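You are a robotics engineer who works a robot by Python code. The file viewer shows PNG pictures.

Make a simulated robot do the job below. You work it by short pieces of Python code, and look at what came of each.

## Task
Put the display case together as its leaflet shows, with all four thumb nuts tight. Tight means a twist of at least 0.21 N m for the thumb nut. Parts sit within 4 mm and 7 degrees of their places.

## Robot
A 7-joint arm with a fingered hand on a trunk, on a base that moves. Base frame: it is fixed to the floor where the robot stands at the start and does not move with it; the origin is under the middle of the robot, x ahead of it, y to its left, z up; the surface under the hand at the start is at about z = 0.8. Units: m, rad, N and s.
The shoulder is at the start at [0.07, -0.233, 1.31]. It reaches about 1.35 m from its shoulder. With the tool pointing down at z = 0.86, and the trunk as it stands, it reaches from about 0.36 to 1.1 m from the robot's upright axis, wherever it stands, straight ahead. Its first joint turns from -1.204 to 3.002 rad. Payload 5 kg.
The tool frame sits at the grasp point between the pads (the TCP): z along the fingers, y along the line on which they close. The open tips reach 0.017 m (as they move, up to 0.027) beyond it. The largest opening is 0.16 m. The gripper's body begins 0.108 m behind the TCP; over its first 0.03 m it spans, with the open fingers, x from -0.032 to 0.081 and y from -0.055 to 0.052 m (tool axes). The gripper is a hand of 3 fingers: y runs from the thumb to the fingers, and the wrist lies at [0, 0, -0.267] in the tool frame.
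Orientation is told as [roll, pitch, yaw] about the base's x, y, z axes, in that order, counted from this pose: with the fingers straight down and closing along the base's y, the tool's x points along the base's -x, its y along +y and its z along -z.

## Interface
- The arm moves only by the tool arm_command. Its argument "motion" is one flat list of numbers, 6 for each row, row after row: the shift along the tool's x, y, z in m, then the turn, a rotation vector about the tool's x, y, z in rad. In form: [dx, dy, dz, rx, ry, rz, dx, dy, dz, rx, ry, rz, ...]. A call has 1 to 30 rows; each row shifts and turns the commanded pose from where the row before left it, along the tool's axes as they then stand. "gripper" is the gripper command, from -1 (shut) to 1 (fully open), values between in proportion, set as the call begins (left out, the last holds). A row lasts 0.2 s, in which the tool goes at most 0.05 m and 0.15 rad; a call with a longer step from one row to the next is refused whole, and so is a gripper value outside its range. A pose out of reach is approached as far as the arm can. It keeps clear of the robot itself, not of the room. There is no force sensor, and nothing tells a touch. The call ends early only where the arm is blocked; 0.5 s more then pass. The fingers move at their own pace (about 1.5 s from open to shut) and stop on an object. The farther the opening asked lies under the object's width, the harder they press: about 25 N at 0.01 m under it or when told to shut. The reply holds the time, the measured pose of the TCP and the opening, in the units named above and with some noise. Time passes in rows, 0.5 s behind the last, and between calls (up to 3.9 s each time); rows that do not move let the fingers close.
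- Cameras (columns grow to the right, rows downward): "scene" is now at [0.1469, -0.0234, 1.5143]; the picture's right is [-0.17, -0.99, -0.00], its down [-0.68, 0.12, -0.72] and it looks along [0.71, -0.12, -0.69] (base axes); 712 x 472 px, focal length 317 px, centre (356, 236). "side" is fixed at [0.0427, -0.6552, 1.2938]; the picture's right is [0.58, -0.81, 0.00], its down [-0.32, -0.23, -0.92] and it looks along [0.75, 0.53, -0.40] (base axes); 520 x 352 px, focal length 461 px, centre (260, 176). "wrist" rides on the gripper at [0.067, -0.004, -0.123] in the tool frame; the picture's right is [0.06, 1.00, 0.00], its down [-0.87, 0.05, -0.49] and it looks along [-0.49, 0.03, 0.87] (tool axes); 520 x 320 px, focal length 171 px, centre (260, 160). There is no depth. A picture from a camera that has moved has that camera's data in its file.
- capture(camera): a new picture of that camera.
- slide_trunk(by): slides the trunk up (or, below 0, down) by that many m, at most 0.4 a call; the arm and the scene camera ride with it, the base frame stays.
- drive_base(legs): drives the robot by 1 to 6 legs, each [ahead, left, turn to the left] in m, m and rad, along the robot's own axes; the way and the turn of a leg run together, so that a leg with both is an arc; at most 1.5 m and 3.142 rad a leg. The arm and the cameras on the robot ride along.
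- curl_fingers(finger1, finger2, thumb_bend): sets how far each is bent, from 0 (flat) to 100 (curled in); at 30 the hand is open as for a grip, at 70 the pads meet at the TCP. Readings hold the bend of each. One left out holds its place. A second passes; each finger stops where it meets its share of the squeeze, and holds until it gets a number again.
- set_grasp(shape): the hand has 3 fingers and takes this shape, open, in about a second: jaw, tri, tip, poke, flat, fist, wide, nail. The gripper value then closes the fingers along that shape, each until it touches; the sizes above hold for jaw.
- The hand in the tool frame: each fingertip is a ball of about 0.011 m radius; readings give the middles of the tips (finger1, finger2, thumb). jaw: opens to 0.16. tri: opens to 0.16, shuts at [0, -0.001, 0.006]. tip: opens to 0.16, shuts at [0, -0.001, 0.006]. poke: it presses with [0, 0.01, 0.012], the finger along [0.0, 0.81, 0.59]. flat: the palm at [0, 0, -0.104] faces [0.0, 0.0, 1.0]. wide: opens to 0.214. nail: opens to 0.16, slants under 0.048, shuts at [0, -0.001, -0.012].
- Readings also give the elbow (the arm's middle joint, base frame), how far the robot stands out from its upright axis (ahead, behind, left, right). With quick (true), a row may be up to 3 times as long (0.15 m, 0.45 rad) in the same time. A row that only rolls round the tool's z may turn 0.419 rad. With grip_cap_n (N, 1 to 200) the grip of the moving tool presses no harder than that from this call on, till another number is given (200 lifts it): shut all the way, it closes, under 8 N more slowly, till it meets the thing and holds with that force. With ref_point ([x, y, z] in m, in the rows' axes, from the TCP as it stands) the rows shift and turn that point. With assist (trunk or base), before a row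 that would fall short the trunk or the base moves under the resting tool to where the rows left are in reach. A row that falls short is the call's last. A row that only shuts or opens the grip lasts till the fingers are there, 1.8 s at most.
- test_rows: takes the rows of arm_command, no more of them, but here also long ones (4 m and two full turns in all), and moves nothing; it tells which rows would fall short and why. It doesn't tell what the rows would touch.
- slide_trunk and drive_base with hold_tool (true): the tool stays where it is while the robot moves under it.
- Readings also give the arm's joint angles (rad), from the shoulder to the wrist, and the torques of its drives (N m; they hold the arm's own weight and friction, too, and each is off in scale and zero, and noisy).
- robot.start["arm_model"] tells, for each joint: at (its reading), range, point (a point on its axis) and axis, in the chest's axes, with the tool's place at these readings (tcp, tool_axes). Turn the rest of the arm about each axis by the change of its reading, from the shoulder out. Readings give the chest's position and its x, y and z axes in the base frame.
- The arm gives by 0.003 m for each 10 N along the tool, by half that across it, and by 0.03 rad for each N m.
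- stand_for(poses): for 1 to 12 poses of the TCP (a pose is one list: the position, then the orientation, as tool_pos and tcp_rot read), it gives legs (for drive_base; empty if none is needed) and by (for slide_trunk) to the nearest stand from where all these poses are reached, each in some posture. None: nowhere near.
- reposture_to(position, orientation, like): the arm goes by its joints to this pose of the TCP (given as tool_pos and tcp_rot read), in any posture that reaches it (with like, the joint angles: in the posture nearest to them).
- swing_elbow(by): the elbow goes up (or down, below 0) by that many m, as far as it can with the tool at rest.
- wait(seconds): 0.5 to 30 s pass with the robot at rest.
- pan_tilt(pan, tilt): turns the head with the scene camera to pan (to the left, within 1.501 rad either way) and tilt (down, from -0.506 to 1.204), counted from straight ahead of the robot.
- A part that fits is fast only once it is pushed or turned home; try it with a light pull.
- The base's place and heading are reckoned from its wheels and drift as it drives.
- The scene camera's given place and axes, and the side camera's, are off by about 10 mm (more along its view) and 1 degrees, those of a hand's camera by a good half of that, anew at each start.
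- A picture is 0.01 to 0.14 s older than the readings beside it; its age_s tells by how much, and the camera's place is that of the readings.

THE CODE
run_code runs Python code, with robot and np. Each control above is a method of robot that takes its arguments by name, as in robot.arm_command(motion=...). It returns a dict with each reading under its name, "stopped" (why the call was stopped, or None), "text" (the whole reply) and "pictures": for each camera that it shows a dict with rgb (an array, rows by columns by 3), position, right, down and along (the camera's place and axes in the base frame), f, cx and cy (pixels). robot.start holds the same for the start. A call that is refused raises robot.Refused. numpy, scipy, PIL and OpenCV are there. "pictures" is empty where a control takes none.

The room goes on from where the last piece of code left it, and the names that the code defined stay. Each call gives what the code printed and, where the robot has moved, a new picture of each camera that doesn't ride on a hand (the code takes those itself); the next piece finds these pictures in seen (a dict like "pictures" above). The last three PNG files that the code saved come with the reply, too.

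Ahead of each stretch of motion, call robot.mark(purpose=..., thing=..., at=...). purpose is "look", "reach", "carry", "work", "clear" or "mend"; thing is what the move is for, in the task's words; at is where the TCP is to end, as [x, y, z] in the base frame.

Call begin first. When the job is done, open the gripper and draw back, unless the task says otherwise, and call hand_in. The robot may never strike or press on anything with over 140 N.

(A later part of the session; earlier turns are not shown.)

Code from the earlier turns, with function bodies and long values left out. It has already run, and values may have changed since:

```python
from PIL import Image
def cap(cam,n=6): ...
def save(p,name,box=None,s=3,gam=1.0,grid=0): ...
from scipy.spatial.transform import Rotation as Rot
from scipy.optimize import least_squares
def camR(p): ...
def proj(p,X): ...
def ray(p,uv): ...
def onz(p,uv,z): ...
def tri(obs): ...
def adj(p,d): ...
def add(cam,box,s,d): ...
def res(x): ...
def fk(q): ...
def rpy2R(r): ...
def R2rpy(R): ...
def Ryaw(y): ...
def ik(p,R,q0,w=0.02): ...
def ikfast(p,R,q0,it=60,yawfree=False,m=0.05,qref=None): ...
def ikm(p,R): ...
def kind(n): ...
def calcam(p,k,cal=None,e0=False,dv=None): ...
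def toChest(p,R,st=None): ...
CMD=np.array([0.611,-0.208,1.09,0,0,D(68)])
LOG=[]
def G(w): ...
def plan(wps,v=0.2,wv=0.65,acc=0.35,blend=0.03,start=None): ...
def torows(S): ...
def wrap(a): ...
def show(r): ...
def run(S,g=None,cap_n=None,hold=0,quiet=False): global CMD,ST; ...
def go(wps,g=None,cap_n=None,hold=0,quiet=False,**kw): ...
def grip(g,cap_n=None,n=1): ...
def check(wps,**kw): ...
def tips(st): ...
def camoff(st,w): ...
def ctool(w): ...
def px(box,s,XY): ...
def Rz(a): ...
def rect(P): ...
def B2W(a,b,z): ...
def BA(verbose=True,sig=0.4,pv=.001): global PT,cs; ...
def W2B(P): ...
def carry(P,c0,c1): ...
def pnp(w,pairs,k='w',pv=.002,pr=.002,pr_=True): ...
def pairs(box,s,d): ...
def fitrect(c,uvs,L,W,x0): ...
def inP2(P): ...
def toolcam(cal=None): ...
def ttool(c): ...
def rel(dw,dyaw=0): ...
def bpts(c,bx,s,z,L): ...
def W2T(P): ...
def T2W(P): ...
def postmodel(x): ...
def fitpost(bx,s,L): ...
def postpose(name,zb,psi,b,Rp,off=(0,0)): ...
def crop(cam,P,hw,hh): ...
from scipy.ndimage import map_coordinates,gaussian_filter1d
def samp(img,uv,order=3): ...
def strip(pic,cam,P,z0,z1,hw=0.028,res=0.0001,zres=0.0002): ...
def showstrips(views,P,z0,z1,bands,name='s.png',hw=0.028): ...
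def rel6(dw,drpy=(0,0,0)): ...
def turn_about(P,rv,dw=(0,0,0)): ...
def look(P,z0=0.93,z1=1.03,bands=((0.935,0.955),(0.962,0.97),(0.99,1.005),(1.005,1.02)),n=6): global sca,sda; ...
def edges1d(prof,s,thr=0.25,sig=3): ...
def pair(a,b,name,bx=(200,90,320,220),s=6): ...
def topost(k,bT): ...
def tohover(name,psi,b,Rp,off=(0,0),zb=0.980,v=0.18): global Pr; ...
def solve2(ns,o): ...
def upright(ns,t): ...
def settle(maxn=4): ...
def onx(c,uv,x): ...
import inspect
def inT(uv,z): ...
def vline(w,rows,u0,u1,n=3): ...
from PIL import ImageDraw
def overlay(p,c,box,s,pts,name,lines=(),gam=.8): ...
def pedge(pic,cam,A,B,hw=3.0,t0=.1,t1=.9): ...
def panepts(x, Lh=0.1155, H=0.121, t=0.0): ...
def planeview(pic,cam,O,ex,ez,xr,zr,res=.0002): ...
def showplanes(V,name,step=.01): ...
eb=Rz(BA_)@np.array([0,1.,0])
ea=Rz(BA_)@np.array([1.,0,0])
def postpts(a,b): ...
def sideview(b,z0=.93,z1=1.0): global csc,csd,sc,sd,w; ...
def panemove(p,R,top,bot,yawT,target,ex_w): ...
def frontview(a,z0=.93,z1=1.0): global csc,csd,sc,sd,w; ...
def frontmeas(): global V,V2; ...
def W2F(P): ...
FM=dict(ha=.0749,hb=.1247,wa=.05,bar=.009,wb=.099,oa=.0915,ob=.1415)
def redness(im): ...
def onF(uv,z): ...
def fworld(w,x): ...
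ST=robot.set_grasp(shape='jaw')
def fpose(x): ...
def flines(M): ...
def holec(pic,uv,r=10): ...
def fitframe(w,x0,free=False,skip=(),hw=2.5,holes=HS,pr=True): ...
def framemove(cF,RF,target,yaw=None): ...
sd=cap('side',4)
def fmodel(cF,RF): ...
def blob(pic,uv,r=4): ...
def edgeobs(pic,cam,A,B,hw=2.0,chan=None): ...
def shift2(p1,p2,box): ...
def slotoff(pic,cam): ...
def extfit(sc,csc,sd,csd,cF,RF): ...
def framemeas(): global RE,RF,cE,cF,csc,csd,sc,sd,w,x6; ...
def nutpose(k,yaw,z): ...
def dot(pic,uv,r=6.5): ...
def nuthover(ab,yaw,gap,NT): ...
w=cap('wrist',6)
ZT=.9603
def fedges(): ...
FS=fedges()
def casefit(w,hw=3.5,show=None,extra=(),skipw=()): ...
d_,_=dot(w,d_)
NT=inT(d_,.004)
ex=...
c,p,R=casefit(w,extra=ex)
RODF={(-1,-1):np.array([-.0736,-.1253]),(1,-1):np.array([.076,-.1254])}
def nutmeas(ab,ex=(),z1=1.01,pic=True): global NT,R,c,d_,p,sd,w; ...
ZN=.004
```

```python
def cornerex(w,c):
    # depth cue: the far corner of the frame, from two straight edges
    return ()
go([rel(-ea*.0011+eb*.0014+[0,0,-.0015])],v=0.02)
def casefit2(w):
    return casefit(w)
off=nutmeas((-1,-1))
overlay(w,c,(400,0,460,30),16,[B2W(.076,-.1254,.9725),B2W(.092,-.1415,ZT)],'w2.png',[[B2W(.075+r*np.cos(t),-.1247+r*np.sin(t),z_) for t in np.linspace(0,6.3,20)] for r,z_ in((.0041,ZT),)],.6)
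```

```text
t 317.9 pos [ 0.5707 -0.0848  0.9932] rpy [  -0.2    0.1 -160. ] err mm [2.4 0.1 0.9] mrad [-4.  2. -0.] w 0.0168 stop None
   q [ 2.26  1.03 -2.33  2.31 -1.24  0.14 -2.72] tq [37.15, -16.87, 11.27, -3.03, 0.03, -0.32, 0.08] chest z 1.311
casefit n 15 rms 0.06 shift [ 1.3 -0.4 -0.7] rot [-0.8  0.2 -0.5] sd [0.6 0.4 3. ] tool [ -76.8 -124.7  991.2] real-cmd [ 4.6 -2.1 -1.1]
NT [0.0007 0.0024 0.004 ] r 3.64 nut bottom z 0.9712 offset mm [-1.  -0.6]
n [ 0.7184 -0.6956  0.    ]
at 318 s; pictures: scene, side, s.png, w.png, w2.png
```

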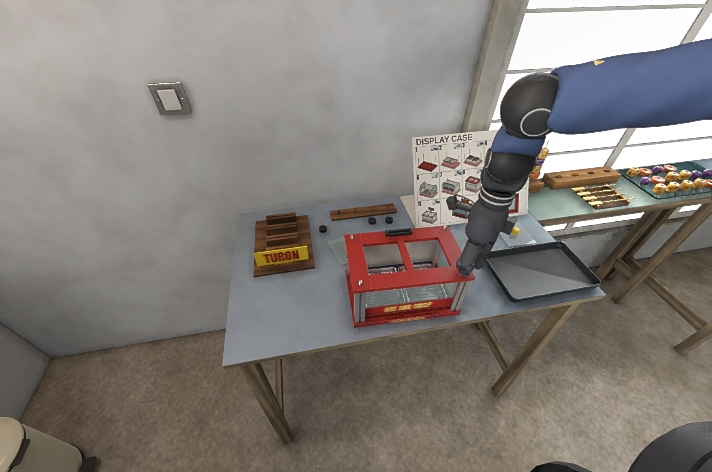

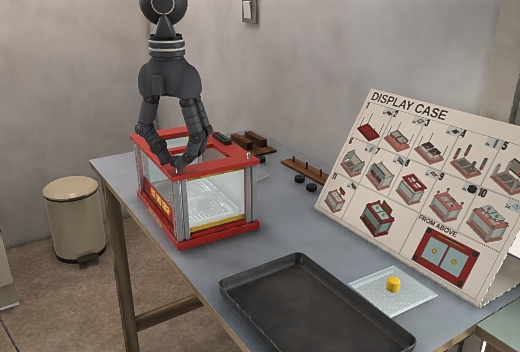

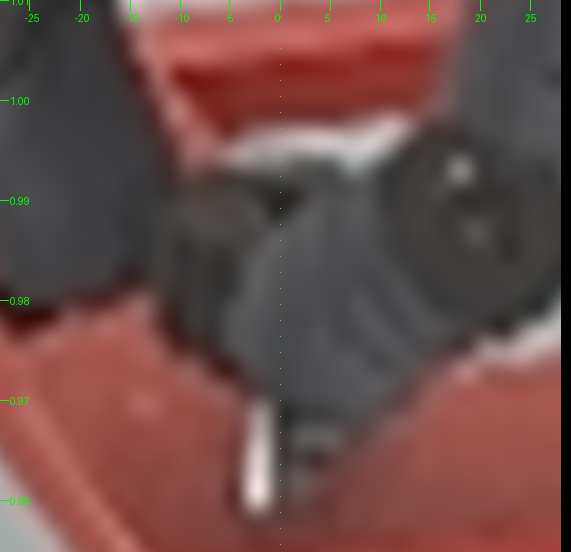

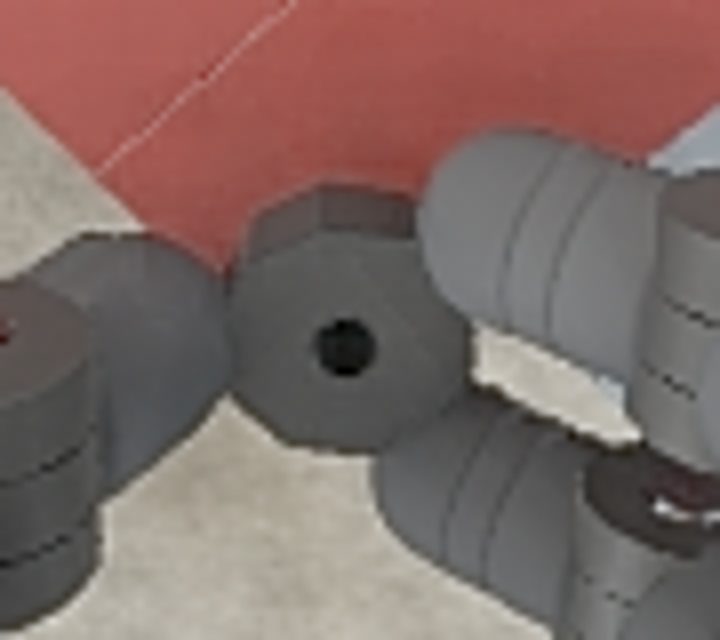

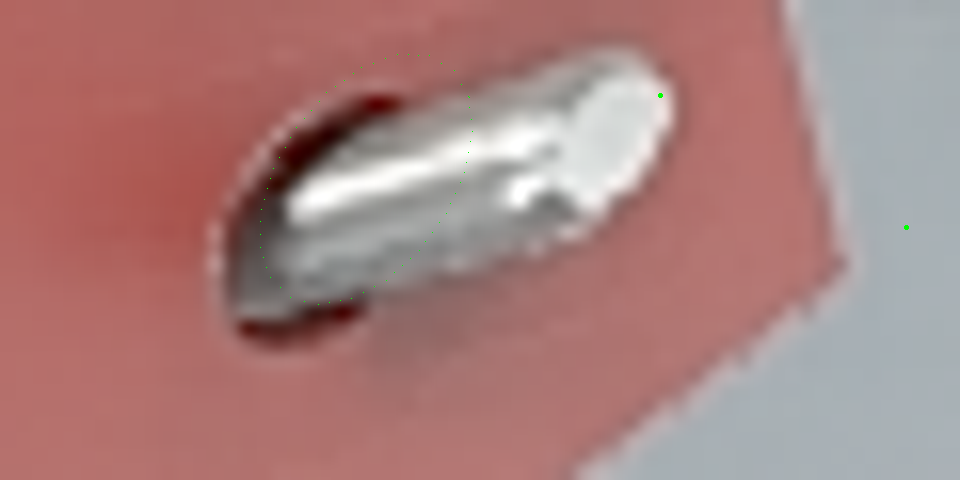

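```python
ex=[(B2W(.092,-.1415,ZT),np.array([400+850/16,263/16])),(B2W(.075,-.1247,ZT),np.array([400+322/16,222/16]))]
c,p,R=casefit(w,extra=ex);B=W2B(p+R@(NT+[0,0,.016]));print(B,(B[:2]-RODF[(-1,-1)])*1e3,W2B(onz(c,(400+615/16,138/16),.9725)))
```

```text
casefit n 16 rms 0.09 shift [2.  0.1 1. ] rot [ 0.   0.5 -0.1] sd [0.6 0.4 0.4] tool [ -76.2 -124.   992.8] real-cmd [ 5.5 -1.7  0.5]
[-0.0739 -0.1251  0.9728] [-0.337   0.1882] [ 0.0763 -0.1255  0.9725]
at 318 s; pictures: none, as the robot has not moved
```

```python
tq0=np.array(ST['joint torques'])
go([rel((0,0,-.004))],v=0.012);print(ST['fingertips'])
def corner(w,c,a,b,L=.03):
    """frame corner from the two outer edges next to it"""
    ls=[]
    for A,B in(((a*.092,b*(.1415-.002)),(a*.092,b*(.1415-.012))),((a*(.092-.002),b*.1415),(a*(.092-L),b*.1415))):
        P0=B2W(*A,ZT);P1=B2W(*B,ZT);m=edgeobs(w,c,P0,P1,5);d=proj(c,P1)-proj(c,P0);d/=np.linalg.norm(d);n=np.array([-d[1],d[0]]);ls.append((n,n@m))
    return B2W(a*.092,b*.1415,ZT),np.linalg.solve([l[0] for l in ls],[l[1] for l in ls])
def nutmeas(ab,cs_=(),z1=1.01,pic=True):
    global w,c,p,R,NT,d_,sd,ZN
    w=cap('wrist',5);c,p,R=casefit(w)
    if cs_: ex=[corner(w,c,*k) for k in cs_];c,p,R=casefit(w,extra=ex)
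    d_,r_=dot(w,d_);NT=inT(d_,ZN);B=W2B(p+R@(NT+[0,0,.016]))
    off=B[:2]-RODF[ab];print('NT',NT.round(4),'r',round(r_,2),'nut bottom z',B[2].round(4),'offset mm',(off*1e3).round(1))
    sd=cap('side',6);csd=calcam(sd,'sd');P=B2W(ab[0]*.0747,ab[1]*.1246,0)
    if pic:
        showstrips([(sd,csd)],P,.955,z1,());save(w,'w.png',(215,115,305,195),8,.55)
    return off
off=nutmeas((-1,-1),[(1,-1)])
```

```text
t 318.6 pos [ 0.5706 -0.0863  0.9889] rpy [  -0.2    0.1 -160. ] err mm [ 2.3 -1.4  0.6] mrad [-4.  2. -0.] w 0.0168 stop None
   q [ 2.25  1.03 -2.34  2.31 -1.23  0.13 -2.72] tq [36.98, -17.15, 11.36, -2.63, 0.13, -0.37, -0.04] chest z 1.311
[[0.0151, 0.0206, 0.0062], [-0.0151, 0.0168, 0.0061], [0.0005, -0.0202, 0.0051]]
casefit n 15 rms 0.06 shift [ 1.2 -0.8 -0.5] rot [-0.6 -0.   0.8] sd [0.6 0.4 3. ] tool [ -76.8 -126.   987.3] real-cmd [ 4.  -3.3 -1. ]
casefit n 15 rms 0.05 shift [ 2.2 -0.4  1.3] rot [-0.6  0.2  0.5] sd [0.6 0.4 0.5] tool [ -76.  -125.3  989. ] real-cmd [ 5.1 -2.9  0.7]
NT [0.0007 0.0024 0.004 ] r 3.57 nut bottom z 0.9691 offset mm [-0.2 -1.1]
n [ 0.7184 -0.6956  0.    ]
at 319 s; pictures: scene, side, s.png, w.png
```

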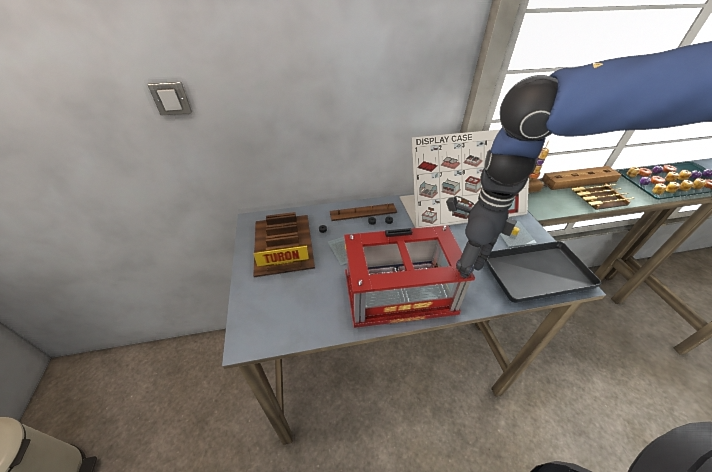

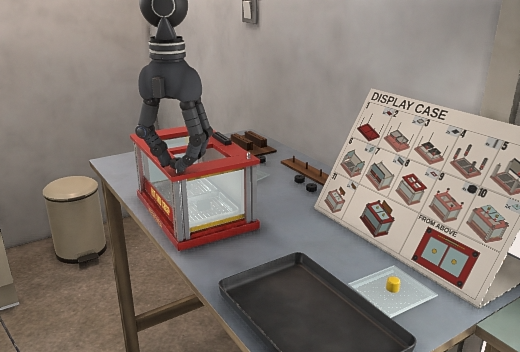

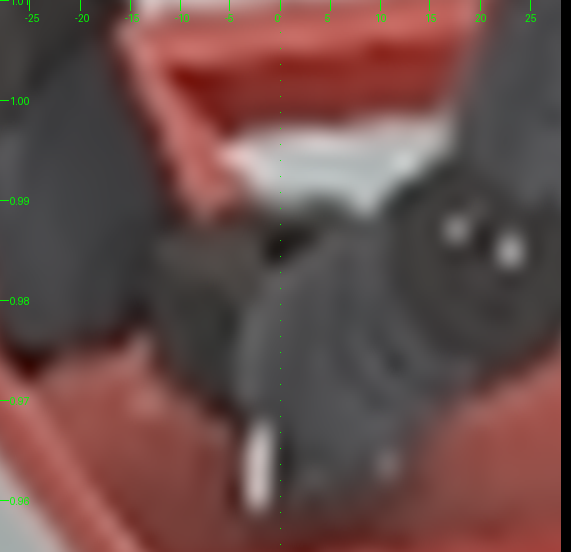

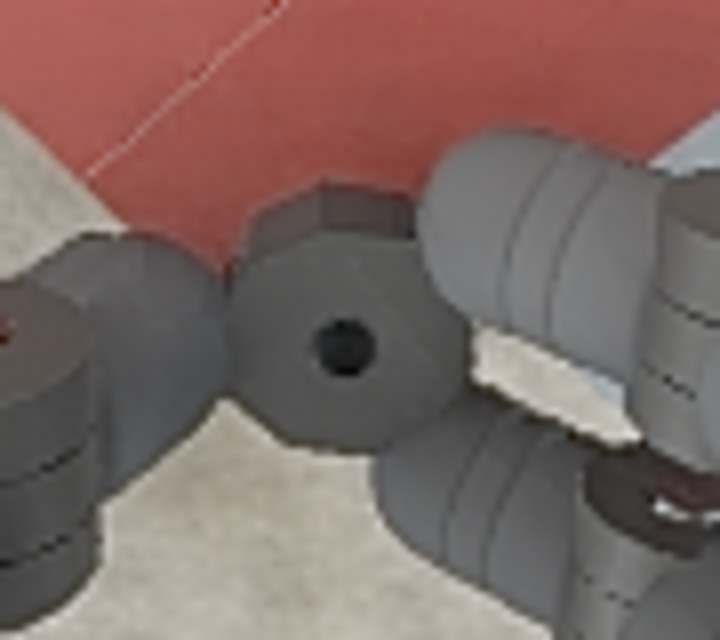

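```python
go([rel(eb*.0005+[0,0,-.0035])],v=0.012);print(ST['fingertips'])
off=nutmeas((-1,-1),[(1,-1)])
```

```text
t 319.5 pos [ 0.5696 -0.0847  0.9855] rpy [  -0.1    0.1 -160. ] err mm [ 1.1 -0.3  0.7] mrad [-2.  2. -0.] w 0.0168 stop None
   q [ 2.24  1.03 -2.34  2.31 -1.23  0.13 -2.72] tq [36.93, -16.36, 11.78, -2.61, 0.09, -0.29, 0.07] chest z 1.311
[[0.0151, 0.0206, 0.0062], [-0.0151, 0.0168, 0.0061], [0.0005, -0.0202, 0.0051]]
casefit n 15 rms 0.06 shift [ 0.2 -1.8  0.3] rot [-0.7  0.1  0.6] sd [0.6 0.4 3. ] tool [ -76.6 -125.   984.5] real-cmd [ 4.4 -2.9 -0.3]
casefit n 15 rms 0.06 shift [ 1.1 -1.5  1.7] rot [-0.8  0.2  0.6] sd [0.6 0.4 0.5] tool [ -75.9 -124.3  985.9] real-cmd [ 5.3 -2.6  1.1]
NT [0.0003 0.0023 0.004 ] r 3.38 nut bottom z 0.9659 offset mm [-0.5 -0.3]
n [ 0.7184 -0.6956  0.    ]
at 319 s; pictures: scene, side, s.png, w.png
```

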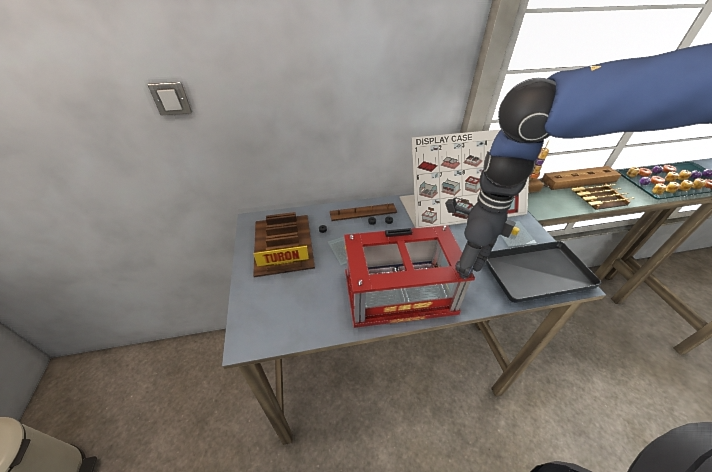

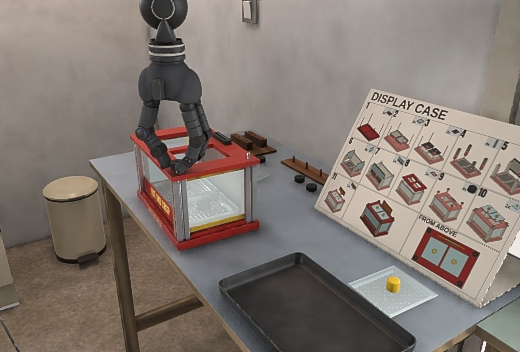

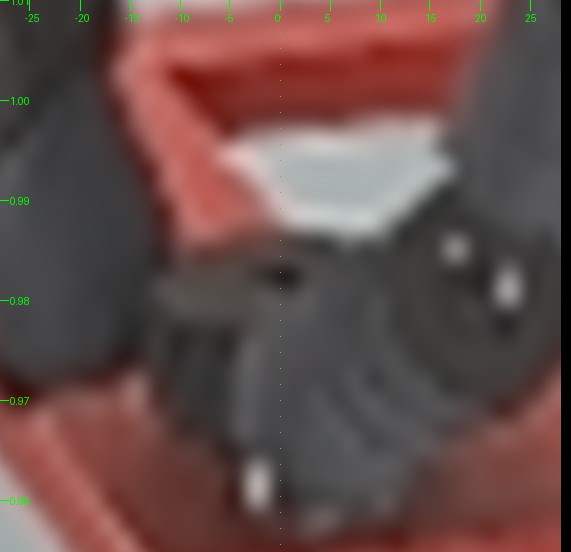

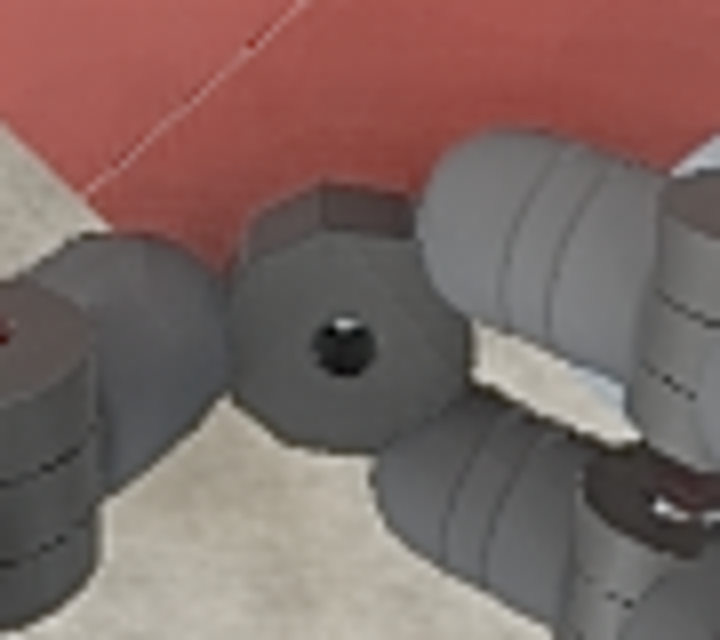

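```python
wprev=w
go([rel([0,0,-.003])],v=0.012);print(ST['fingertips'])
off=nutmeas((-1,-1),[(1,-1)]);pair(wprev,w,'w.png',(232,128,288,184),11)
```

```text
t 320.0 pos [ 0.5705 -0.0846  0.9831] rpy [  -0.1    0.2 -160. ] err mm [ 2.  -0.2  1.3] mrad [-2.  4. -0.] w 0.0169 stop None
   q [ 2.24  1.03 -2.34  2.31 -1.23  0.12 -2.72] tq [33.2, -16.95, 10.07, -2.29, 0.57, -0.45, -0.08] chest z 1.3111
[[0.0151, 0.0206, 0.0062], [-0.0151, 0.0168, 0.0061], [0.0005, -0.0202, 0.0051]]
casefit n 15 rms 0.06 shift [ 1.9 -1.5 -0.8] rot [-0.9  0.1  0.7] sd [0.6 0.4 3. ] tool [ -76.7 -125.   982.3] real-cmd [ 4.3 -2.9  0.5]
casefit n 15 rms 0.05 shift [ 2.6 -1.2  0.5] rot [-0.5  0.3  0.5] sd [0.6 0.4 0.5] tool [ -76.1 -124.5  983.5] real-cmd [ 5.1 -2.6  1.7]
NT [-0.0001  0.0023  0.004 ] r 3.37 nut bottom z 0.9635 offset mm [-1.  -0.8]
n [ 0.7184 -0.6956  0.    ]
at 320 s; pictures: scene, side, s.png, w.png
```

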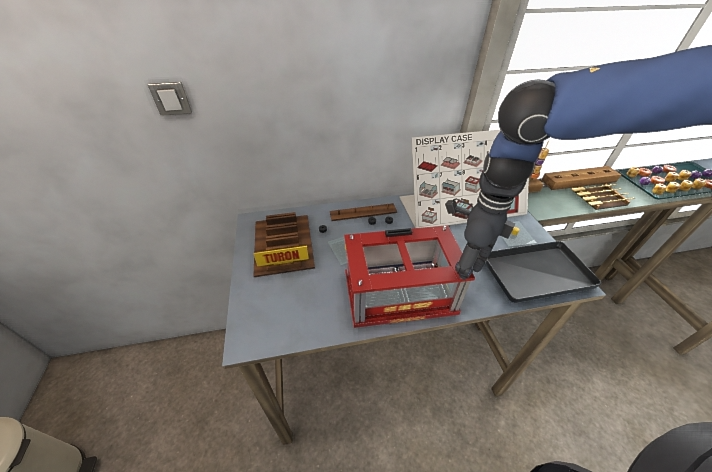

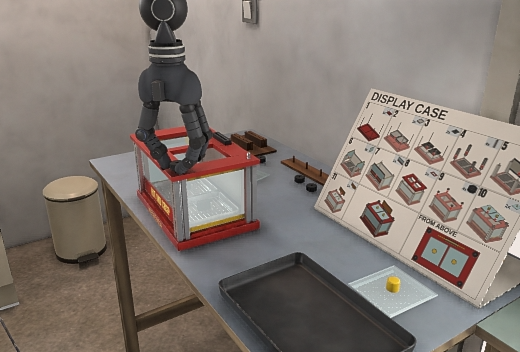

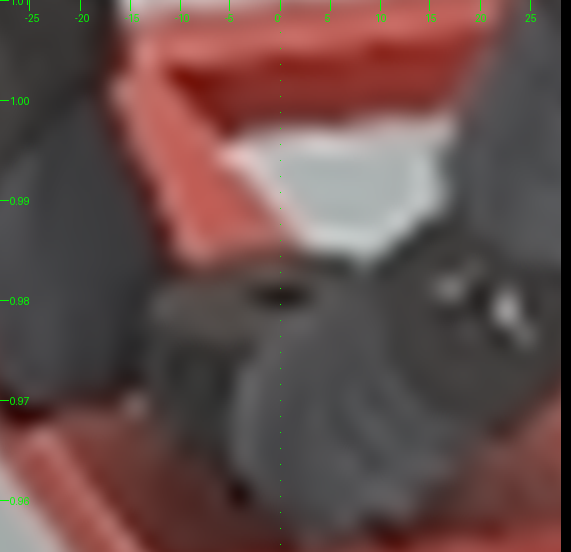

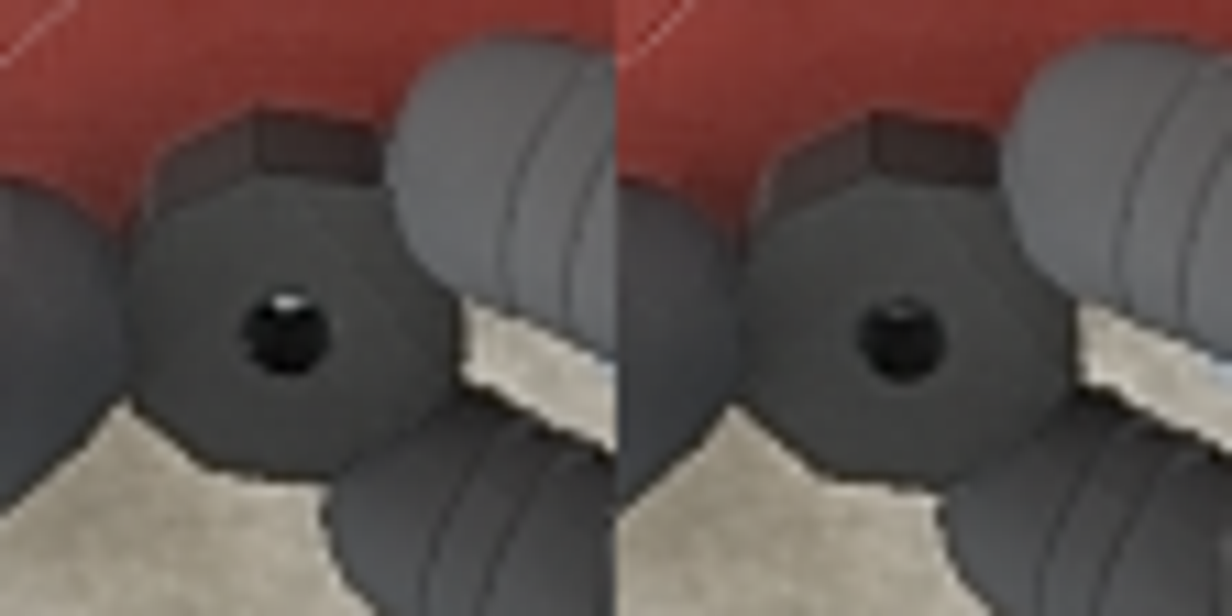

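```python
def spin(ang,ref,g=None,cap_n=None,step=0.40,hold=0,quiet=False):
    """ang>0: clockwise seen from above, about the line through ref (tool frame)"""
    global CMD,ST
    n=max(1,int(np.ceil(abs(ang)/step)))
    if n>=5:
        n+=1;wts=np.ones(n);wts[0]=wts[-1]=.5
    else: wts=np.ones(n)
    a=ang*wts/wts.sum();rows=np.zeros((n+hold,6));rows[:n,5]=a;kw={}
    if g is not None: kw['gripper']=float(g)
    if cap_n is not None: kw['grip_cap_n']=float(cap_n)
    r=robot.arm_command(motion=[float(x) for x in rows.ravel()],ref_point=[float(x) for x in ref],**kw);ST=r
    R0_=rpy2R(CMD[3:]);R1=R0_@Rot.from_rotvec([0,0,ang]).as_matrix();pos=CMD[:3]+R0_@ref-R1@ref;e=R2rpy(R1);e[2]=CMD[5]-ang+wrap(e[2]-(CMD[5]-ang));CMD=np.r_[pos,e]
    LOG.append((CMD.copy(),{k:v for k,v in r.items() if k!='pictures'}))
    if r['stopped'] or 'short' in r['text']: print(r['text']);show(r);raise RuntimeError('stopped')
    if not quiet: show(r);print('   room',r["joints allow a turn about the tool's z of"],r['fingertips'])
REF=np.array([.0006,.0023,.01])
print(robot.test_rows(motion=[0,0,0,0,0,.39]*14,ref_point=[float(x) for x in REF])['text'][:300])
robot.mark(purpose='work',thing='thumb nut',at=[float(x) for x in CMD[:3]])
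wprev=w
spin(5.4,REF)
off=nutmeas((-1,-1),[(1,-1)]);pair(wprev,w,'w.png',(232,128,288,184),11);save(w,'a.png',None,2,.7)
```

```text
every row is in reach
fingertips at the last pose, as now bent (base frame): [[0.594, -0.08, 0.976], [0.58, -0.107, 0.976], [0.551, -0.079, 0.977]]
t 323.6 pos [ 0.5694 -0.0877  0.9811] rpy [   0.3    0.1 -109.6] err mm [ 1.9 -1.5 -0.7] mrad [ 5.  2. -4.] w 0.0161 stop None
   q [ 2.15  1.07 -2.22  2.31 -1.3   0.1   2.67] tq [34.7, -15.13, 10.51, -0.87, -0.04, 0.61, -0.01] chest z 1.312
   room [0.349, -5.585] [[0.0149, 0.0189, 0.0058], [-0.0149, 0.0183, 0.0068], [0.0005, -0.0202, 0.0051]]
casefit n 13 rms 0.11 shift [0.7 0.4 0.5] rot [-0.2 -0.4 -0.1] sd [0.4 0.7 0.5] tool [ -76.5 -126.2  982.7] real-cmd [ 5.  -2.3  0.9]
casefit n 13 rms 0.09 shift [0.7 0.4 0.5] rot [ 0.3 -0.5  0.1] sd [0.4 0.7 0.5] tool [ -76.6 -126.2  982.6] real-cmd [ 5.  -2.3  0.8]
NT [-0.0007  0.0023  0.004 ] r 3.17 nut bottom z 0.9627 offset mm [-0.5 -1.3]
n [ 0.7184 -0.6956  0.    ]
at 324 s; pictures: scene, side, s.png, w.png, a.png
```

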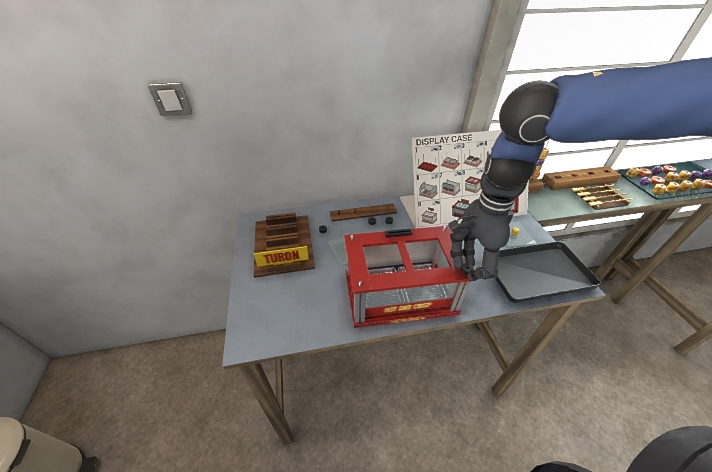

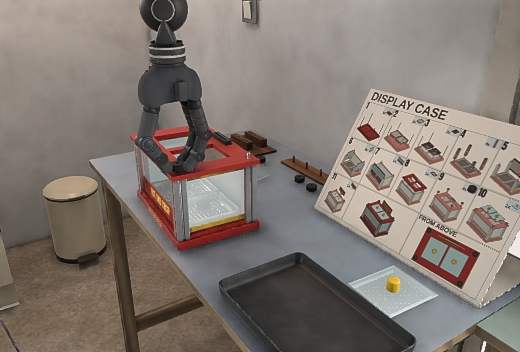

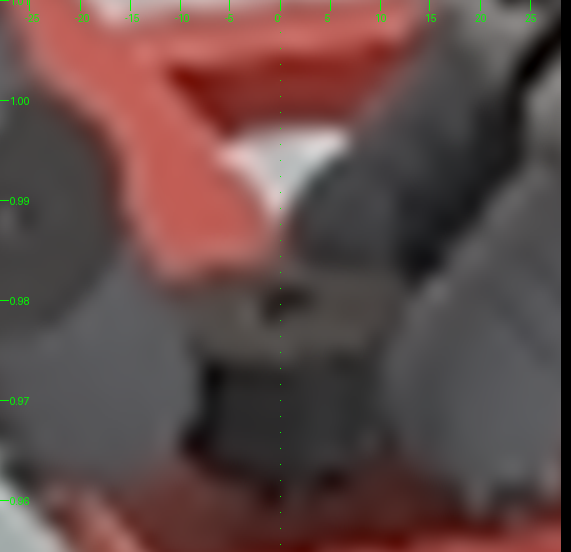

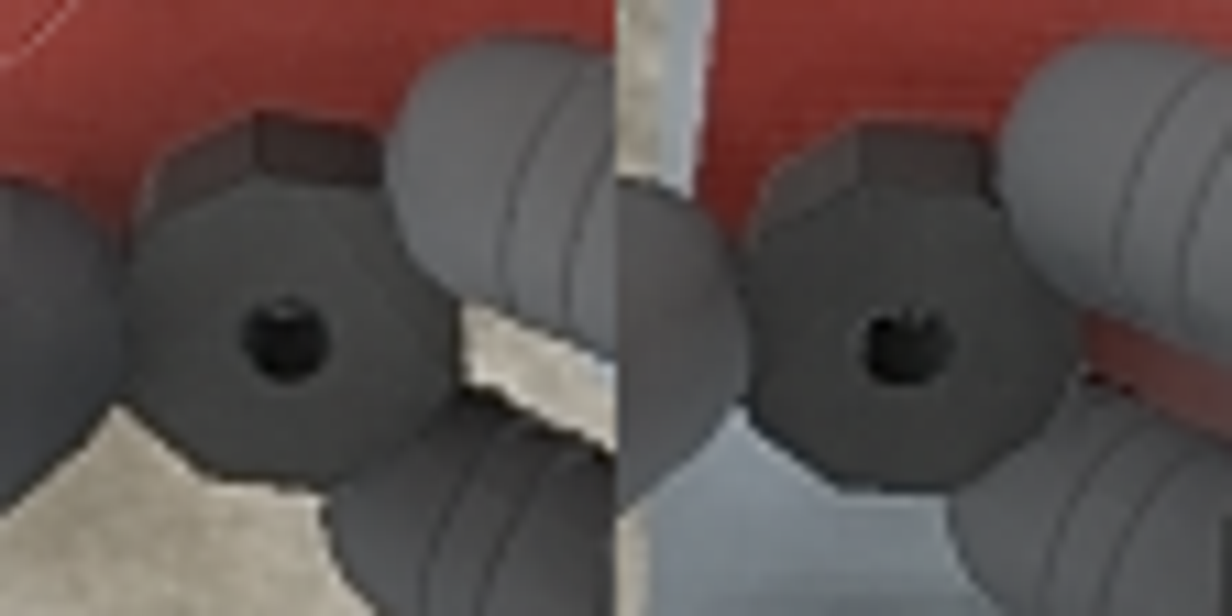

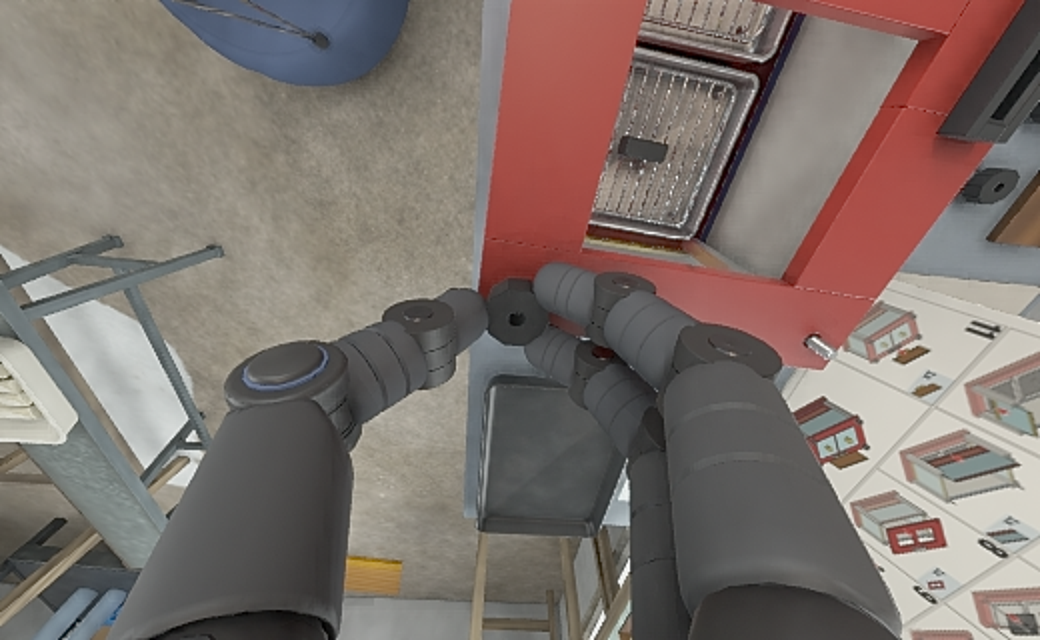

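```python
src=inspect.getsource(spin).replace("hold=0,quiet=False)","hold=0,quiet=False,pre=0,dz=0.)").replace("kw={}","kw={};rows=np.r_[np.zeros((pre,6)),[[0,0,dz,0,0,0]] if dz else np.zeros((0,6)),rows]").replace("pos=CMD[:3]+R0_@ref-R1@ref;","pos=CMD[:3]+R0_@ref-R1@ref+R0_@np.array([0,0,dz]);")
exec(src)
def nutz(ab):
    sd=cap('side',8);csd=calcam(sd,'sd');P=B2W(ab[0]*.0747,ab[1]*.1246,0)
    im,s,z,n=strip(sd,csd,P,.955,.995,.02,.0001,.0001);m=im[:,np.abs(s)<.0025].mean((1,2));sel=(z>.973)&(z<.986)
    print('dot z',round(z[sel][gaussian_filter1d(m,5)[sel].argmin()],4),'edges',edges1d(im[:,(np.abs(s-.001)<.007)].mean(1)[::-1],z[::-1],.15));return sd
sd1=nutz((-1,-1))
spin(-5.45,REF,g=G(0.031),pre=1)
w=cap('wrist',4);d_,r_=dot(w,d_);print('open NT',inT(d_,.003));wprev=w
spin(5.5,REF,g=-1,cap_n=10,pre=2,dz=.0012)
sd2=nutz((-1,-1))
off=nutmeas((-1,-1),[(1,-1)]);pair(wprev,w,'w.png',(232,128,288,184),11)
```

```text
dot z 0.98 edges 955.4(-1) 960.8(-1) 963.6(+1) 974.4(+2) 978.5(-1) 981.5(+1) 984.3(+1) 989.9(+2) 993.6(+4)
t 328.5 pos [ 0.5705 -0.0873  0.9823] rpy [   0.1    0.2 -157.1] err mm [ 2.1 -2.8  0.5] mrad [1. 4. 1.] w 0.0302 stop None
   q [ 2.24  1.03 -2.34  2.31 -1.23  0.12 -2.77] tq [37.05, -17.19, 11.65, -2.18, 0.02, -0.6, 0.09] chest z 1.3092
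   room [5.76, -0.175] [[0.0144, 0.0257, 0.0074], [-0.015, 0.0268, 0.0062], [-0.0004, -0.0283, 0.0054]]
open NT [0.0005 0.0025 0.003 ]
t 333.2 pos [ 0.5689 -0.0873  0.9799] rpy [   0.2    0.1 -112.6] err mm [ 1.4 -1.2 -0.7] mrad [ 4.  2. -6.] w 0.016 stop None
   q [ 2.14  1.07 -2.21  2.31 -1.31  0.1   2.73] tq [34.98, -15.46, 11.54, -0.84, 0.94, 0.77, -0.32] chest z 1.312
   room [0.175, -5.585] [[0.015, 0.0199, 0.0056], [-0.0155, 0.0187, 0.0063], [-0.0009, -0.0187, 0.0054]]
dot z 0.9786 edges 955.4(-1) 957.0(+1) 959.4(-2) 961.8(+2) 964.4(-0) 973.9(+3) 977.3(-3) 979.7(+2) 982.0(-1) 983.9(+2) 988.0(+2) 990.6(+3) 993.6(+2)
casefit n 14 rms 0.13 shift [1.7 1.5 0.2] rot [ 0.1  0.2 -1. ] sd [0.4 0.8 0.5] tool [ -77.3 -125.2  980.7] real-cmd [ 4.7 -1.1  0.1]
casefit n 14 rms 0.11 shift [1.5 1.1 0.2] rot [ 0.6  0.2 -0.6] sd [0.3 0.7 0.5] tool [ -77.3 -125.5  980.6] real-cmd [ 4.6 -1.4 -0. ]
NT [-0.0011  0.0032  0.004 ] r 3.57 nut bottom z 0.9606 offset mm [-0.4 -1.1]
n [ 0.7184 -0.6956  0.    ]
at 333 s; pictures: scene, side, s.png, w.png
```

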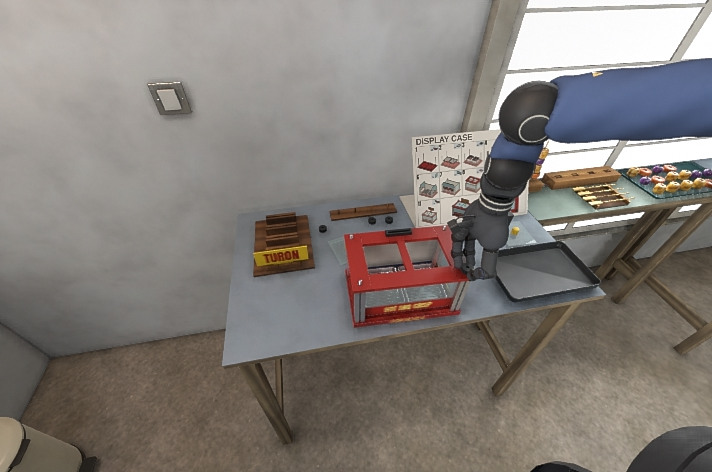

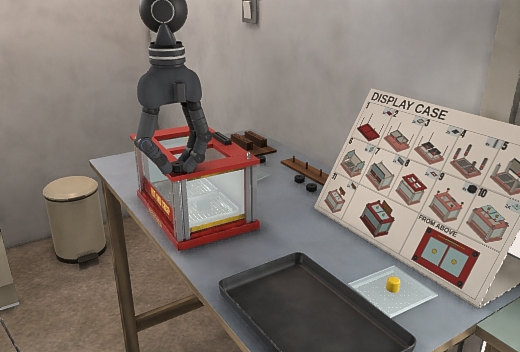

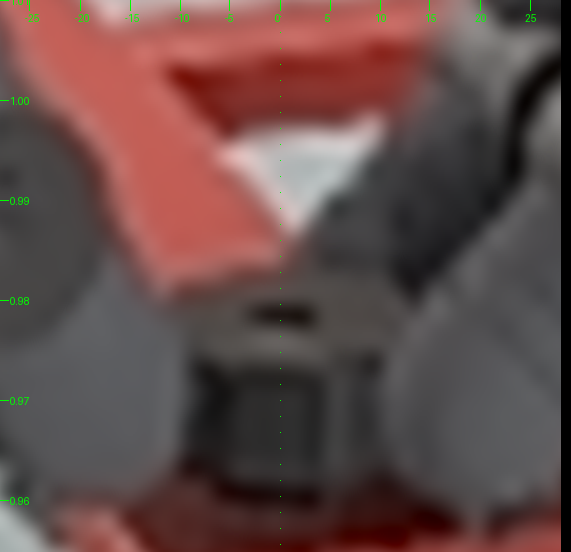

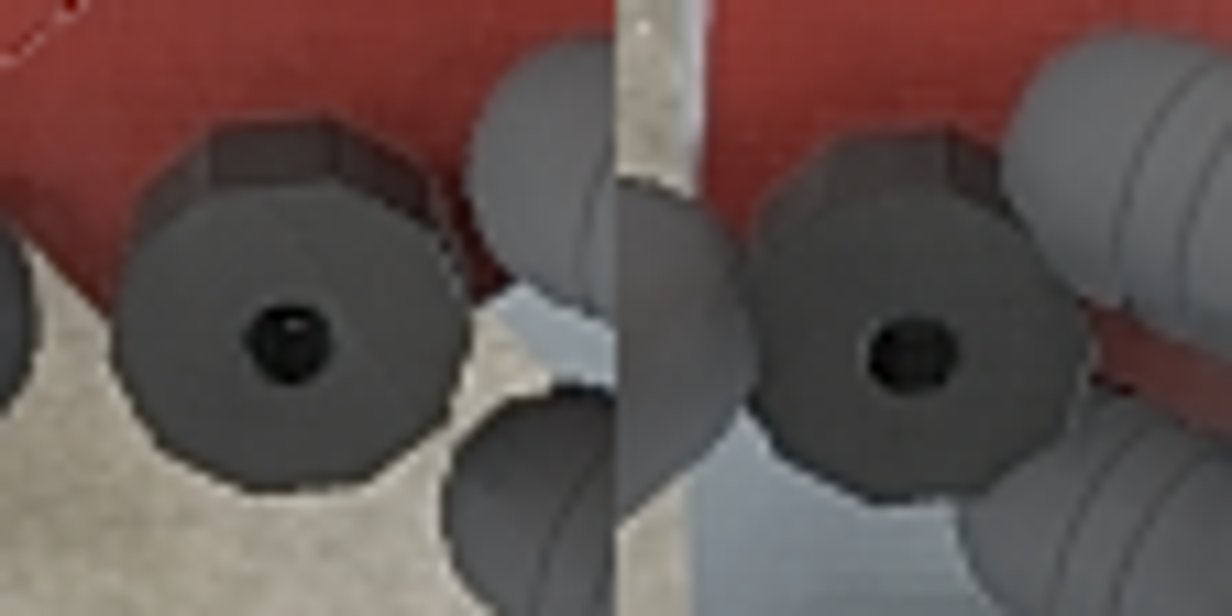

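```python
def stroke(ab,dz=0.,cap_n=10,back=None,fwd=None,cs_=(),pic=True):
    global w,wprev,d_
    room=ST["joints allow a turn about the tool's z of"]
    q7=ST['joint angles'][6];b=back or (q7+2.75)
    spin(-b,REF,g=G(0.031),pre=1,quiet=True);q7=ST['joint angles'][6]
    w=cap('wrist',3);d_,r_=dot(w,d_);print('open NT',inT(d_,.003).round(4),'q7',q7,'tq',ST['joint torques'][4:]);wprev=w
    spin(fwd or 5.45,REF,g=-1,cap_n=cap_n,pre=2,dz=dz)
    w=cap('wrist',3);c,p,R=casefit(w);sd=nutz(ab)
    if pic: pair(wprev,w,'w.png',(232,128,288,184),11);showstrips([(sd,calcam(sd,'sd'))],B2W(ab[0]*.0747,ab[1]*.1246,0),.95,.995,())
stroke((-1,-1))
```

```text
open NT [0.0004 0.0031 0.003 ] q7 -2.749 tq [0.22, -0.23, 0.07]
t 342.5 pos [ 0.5705 -0.0871  0.9802] rpy [   0.2    0.2 -110.9] err mm [ 3.  -0.9 -0.4] mrad [ 4.  3. -4.] w 0.0174 stop None
   q [ 2.13  1.08 -2.2   2.31 -1.31  0.1   2.7 ] tq [36.07, -14.17, 10.46, -1.51, 0.05, 0.46, 0.08] chest z 1.3122
   room [0.175, -5.585] [[0.0153, 0.0196, 0.0064], [-0.0152, 0.0197, 0.0063], [0.0004, -0.0189, 0.0041]]
casefit n 14 rms 0.08 shift [ 0.2 -0.   0.2] rot [-0.6  0.3 -1. ] sd [0.4 0.7 0.5] tool [ -77.4 -125.7  980.2] real-cmd [ 4.4 -1.5 -0.4]
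dot z 0.978 edges 955.5(-1) 961.4(+1) 973.0(+2) 976.4(-1) 979.7(+2) 982.8(+1) 989.9(+2) 993.5(+2)
n [ 0.7184 -0.6956  0.    ]
at 342 s; pictures: scene, side, w.png, s.png
```

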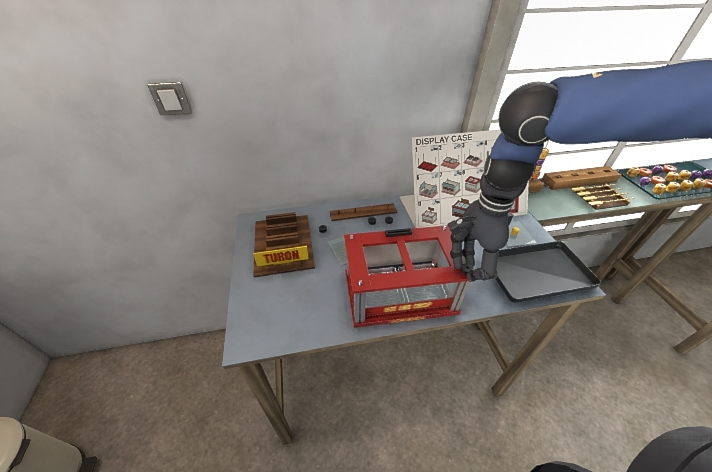

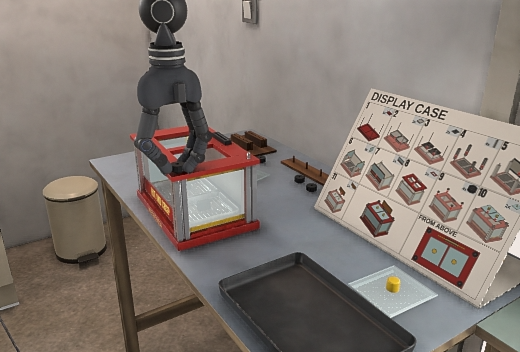

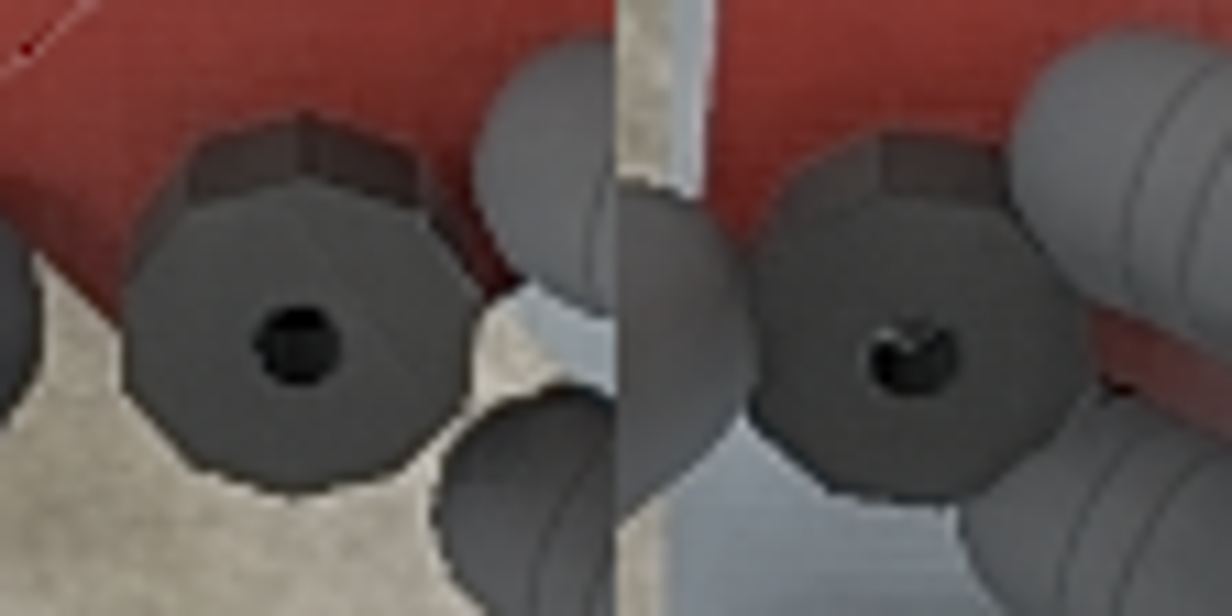

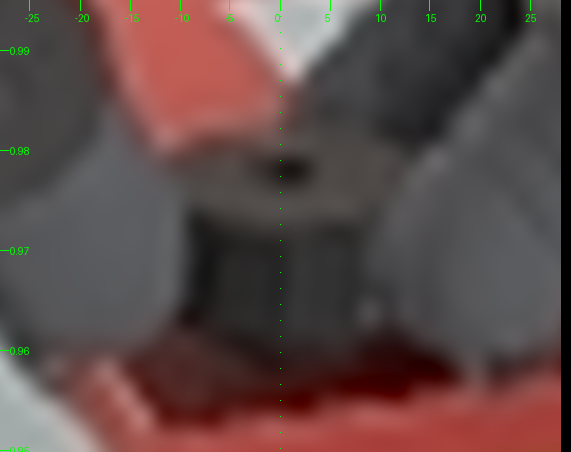

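```python
stroke((-1,-1))
```

```text
open NT [0.0001 0.0022 0.003 ] q7 -2.747 tq [-0.11, -0.27, 0.05]
t 351.8 pos [ 0.569  -0.0869  0.9801] rpy [   0.2    0.1 -111.1] err mm [ 1.5 -0.8 -0.5] mrad [ 4.  1. -6.] w 0.0167 stop None
   q [ 2.14  1.07 -2.21  2.31 -1.31  0.1   2.7 ] tq [37.71, -14.88, 11.97, -1.16, 0.3, 0.8, -0.02] chest z 1.3089
   room [0.175, -5.585] [[0.015, 0.0198, 0.0071], [-0.0147, 0.0191, 0.0062], [0.0006, -0.0187, 0.0051]]
casefit n 14 rms 0.08 shift [ 1.3 -0.3  0.4] rot [-0.2 -0.3 -0.6] sd [0.4 0.7 0.5] tool [ -77.  -126.4  980.6] real-cmd [ 4.5 -2.3  0. ]
dot z 0.9767 edges 955.5(-1) 957.1(-1) 959.8(+2) 969.0(-0) 971.9(+2) 975.3(-2) 978.0(+1) 982.3(+2) 987.5(+2) 990.8(+3) 993.2(+2)
n [ 0.7184 -0.6956  0.    ]
at 352 s; pictures: scene, side, w.png, s.png
```

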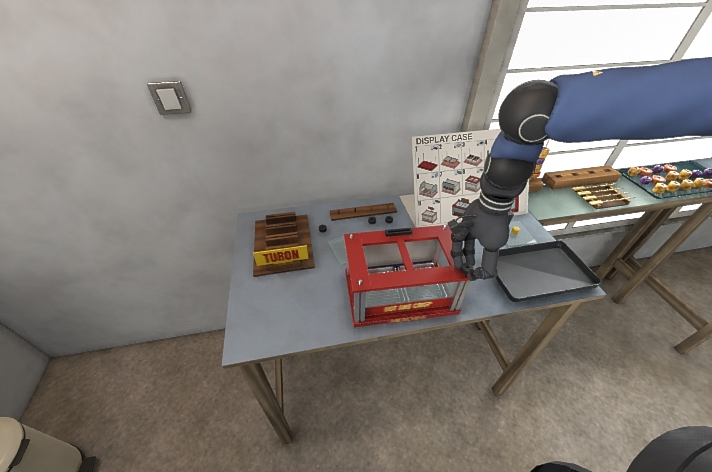

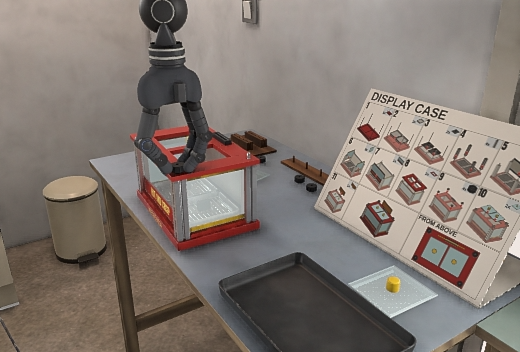

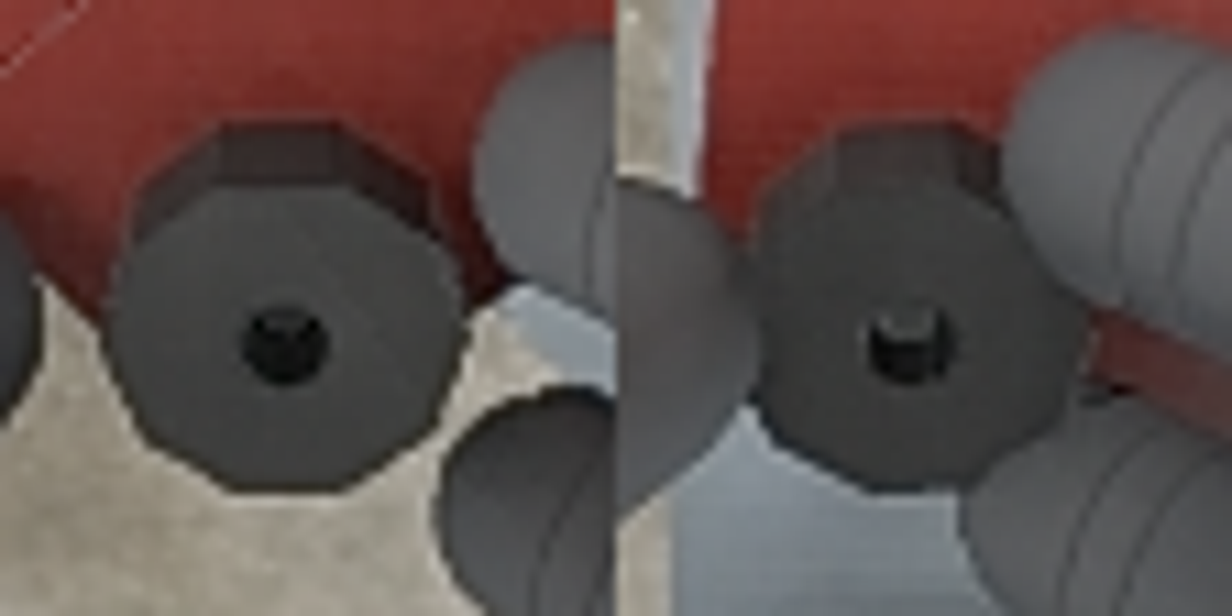

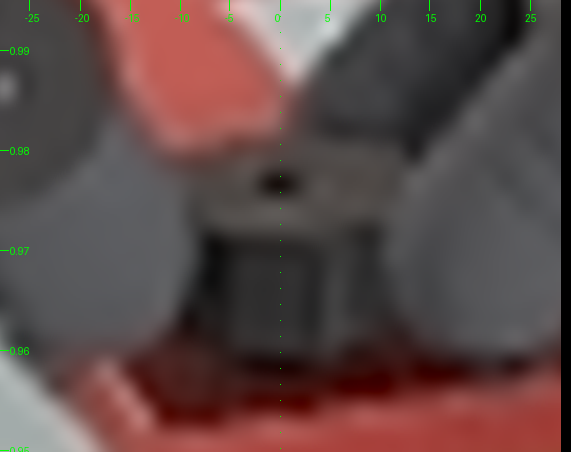

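```python
stroke((-1,-1),fwd=2.0)
```

```text
open NT [0.0015 0.0026 0.003 ] q7 -2.754 tq [-0.04, -0.26, 0.03]
t 359.0 pos [ 0.5768 -0.0846  0.9818] rpy [-0.2 -0.2 87.2] err mm [4.6 1.3 1.2] mrad [-3. -3.  0.] w 0.0175 stop None
   q [ 2.2   1.04 -2.29  2.3  -1.25  0.12 -0.75] tq [35.76, -14.58, 9.92, -2.72, -3.02, -0.18, -0.13] chest z 1.3113
   room [3.665, -2.269] [[0.0147, 0.022, 0.0066], [-0.0147, 0.0162, 0.0056], [0.0001, -0.02, 0.0049]]
casefit n 26 rms 0.05 shift [-0.7 -1.8  1.8] rot [3.5 0.4 0.6] sd [0.5 0.5 0.5] tool [ -72.2 -123.8  981.3] real-cmd [ 5.2 -2.2  0.7]
dot z 0.9766 edges 956.6(+1) 972.8(+1) 975.3(-2) 977.6(+1) 981.6(+3) 986.2(+2) 993.2(+3)
n [ 0.7184 -0.6956  0.    ]
at 359 s; pictures: scene, side, w.png, s.png
```

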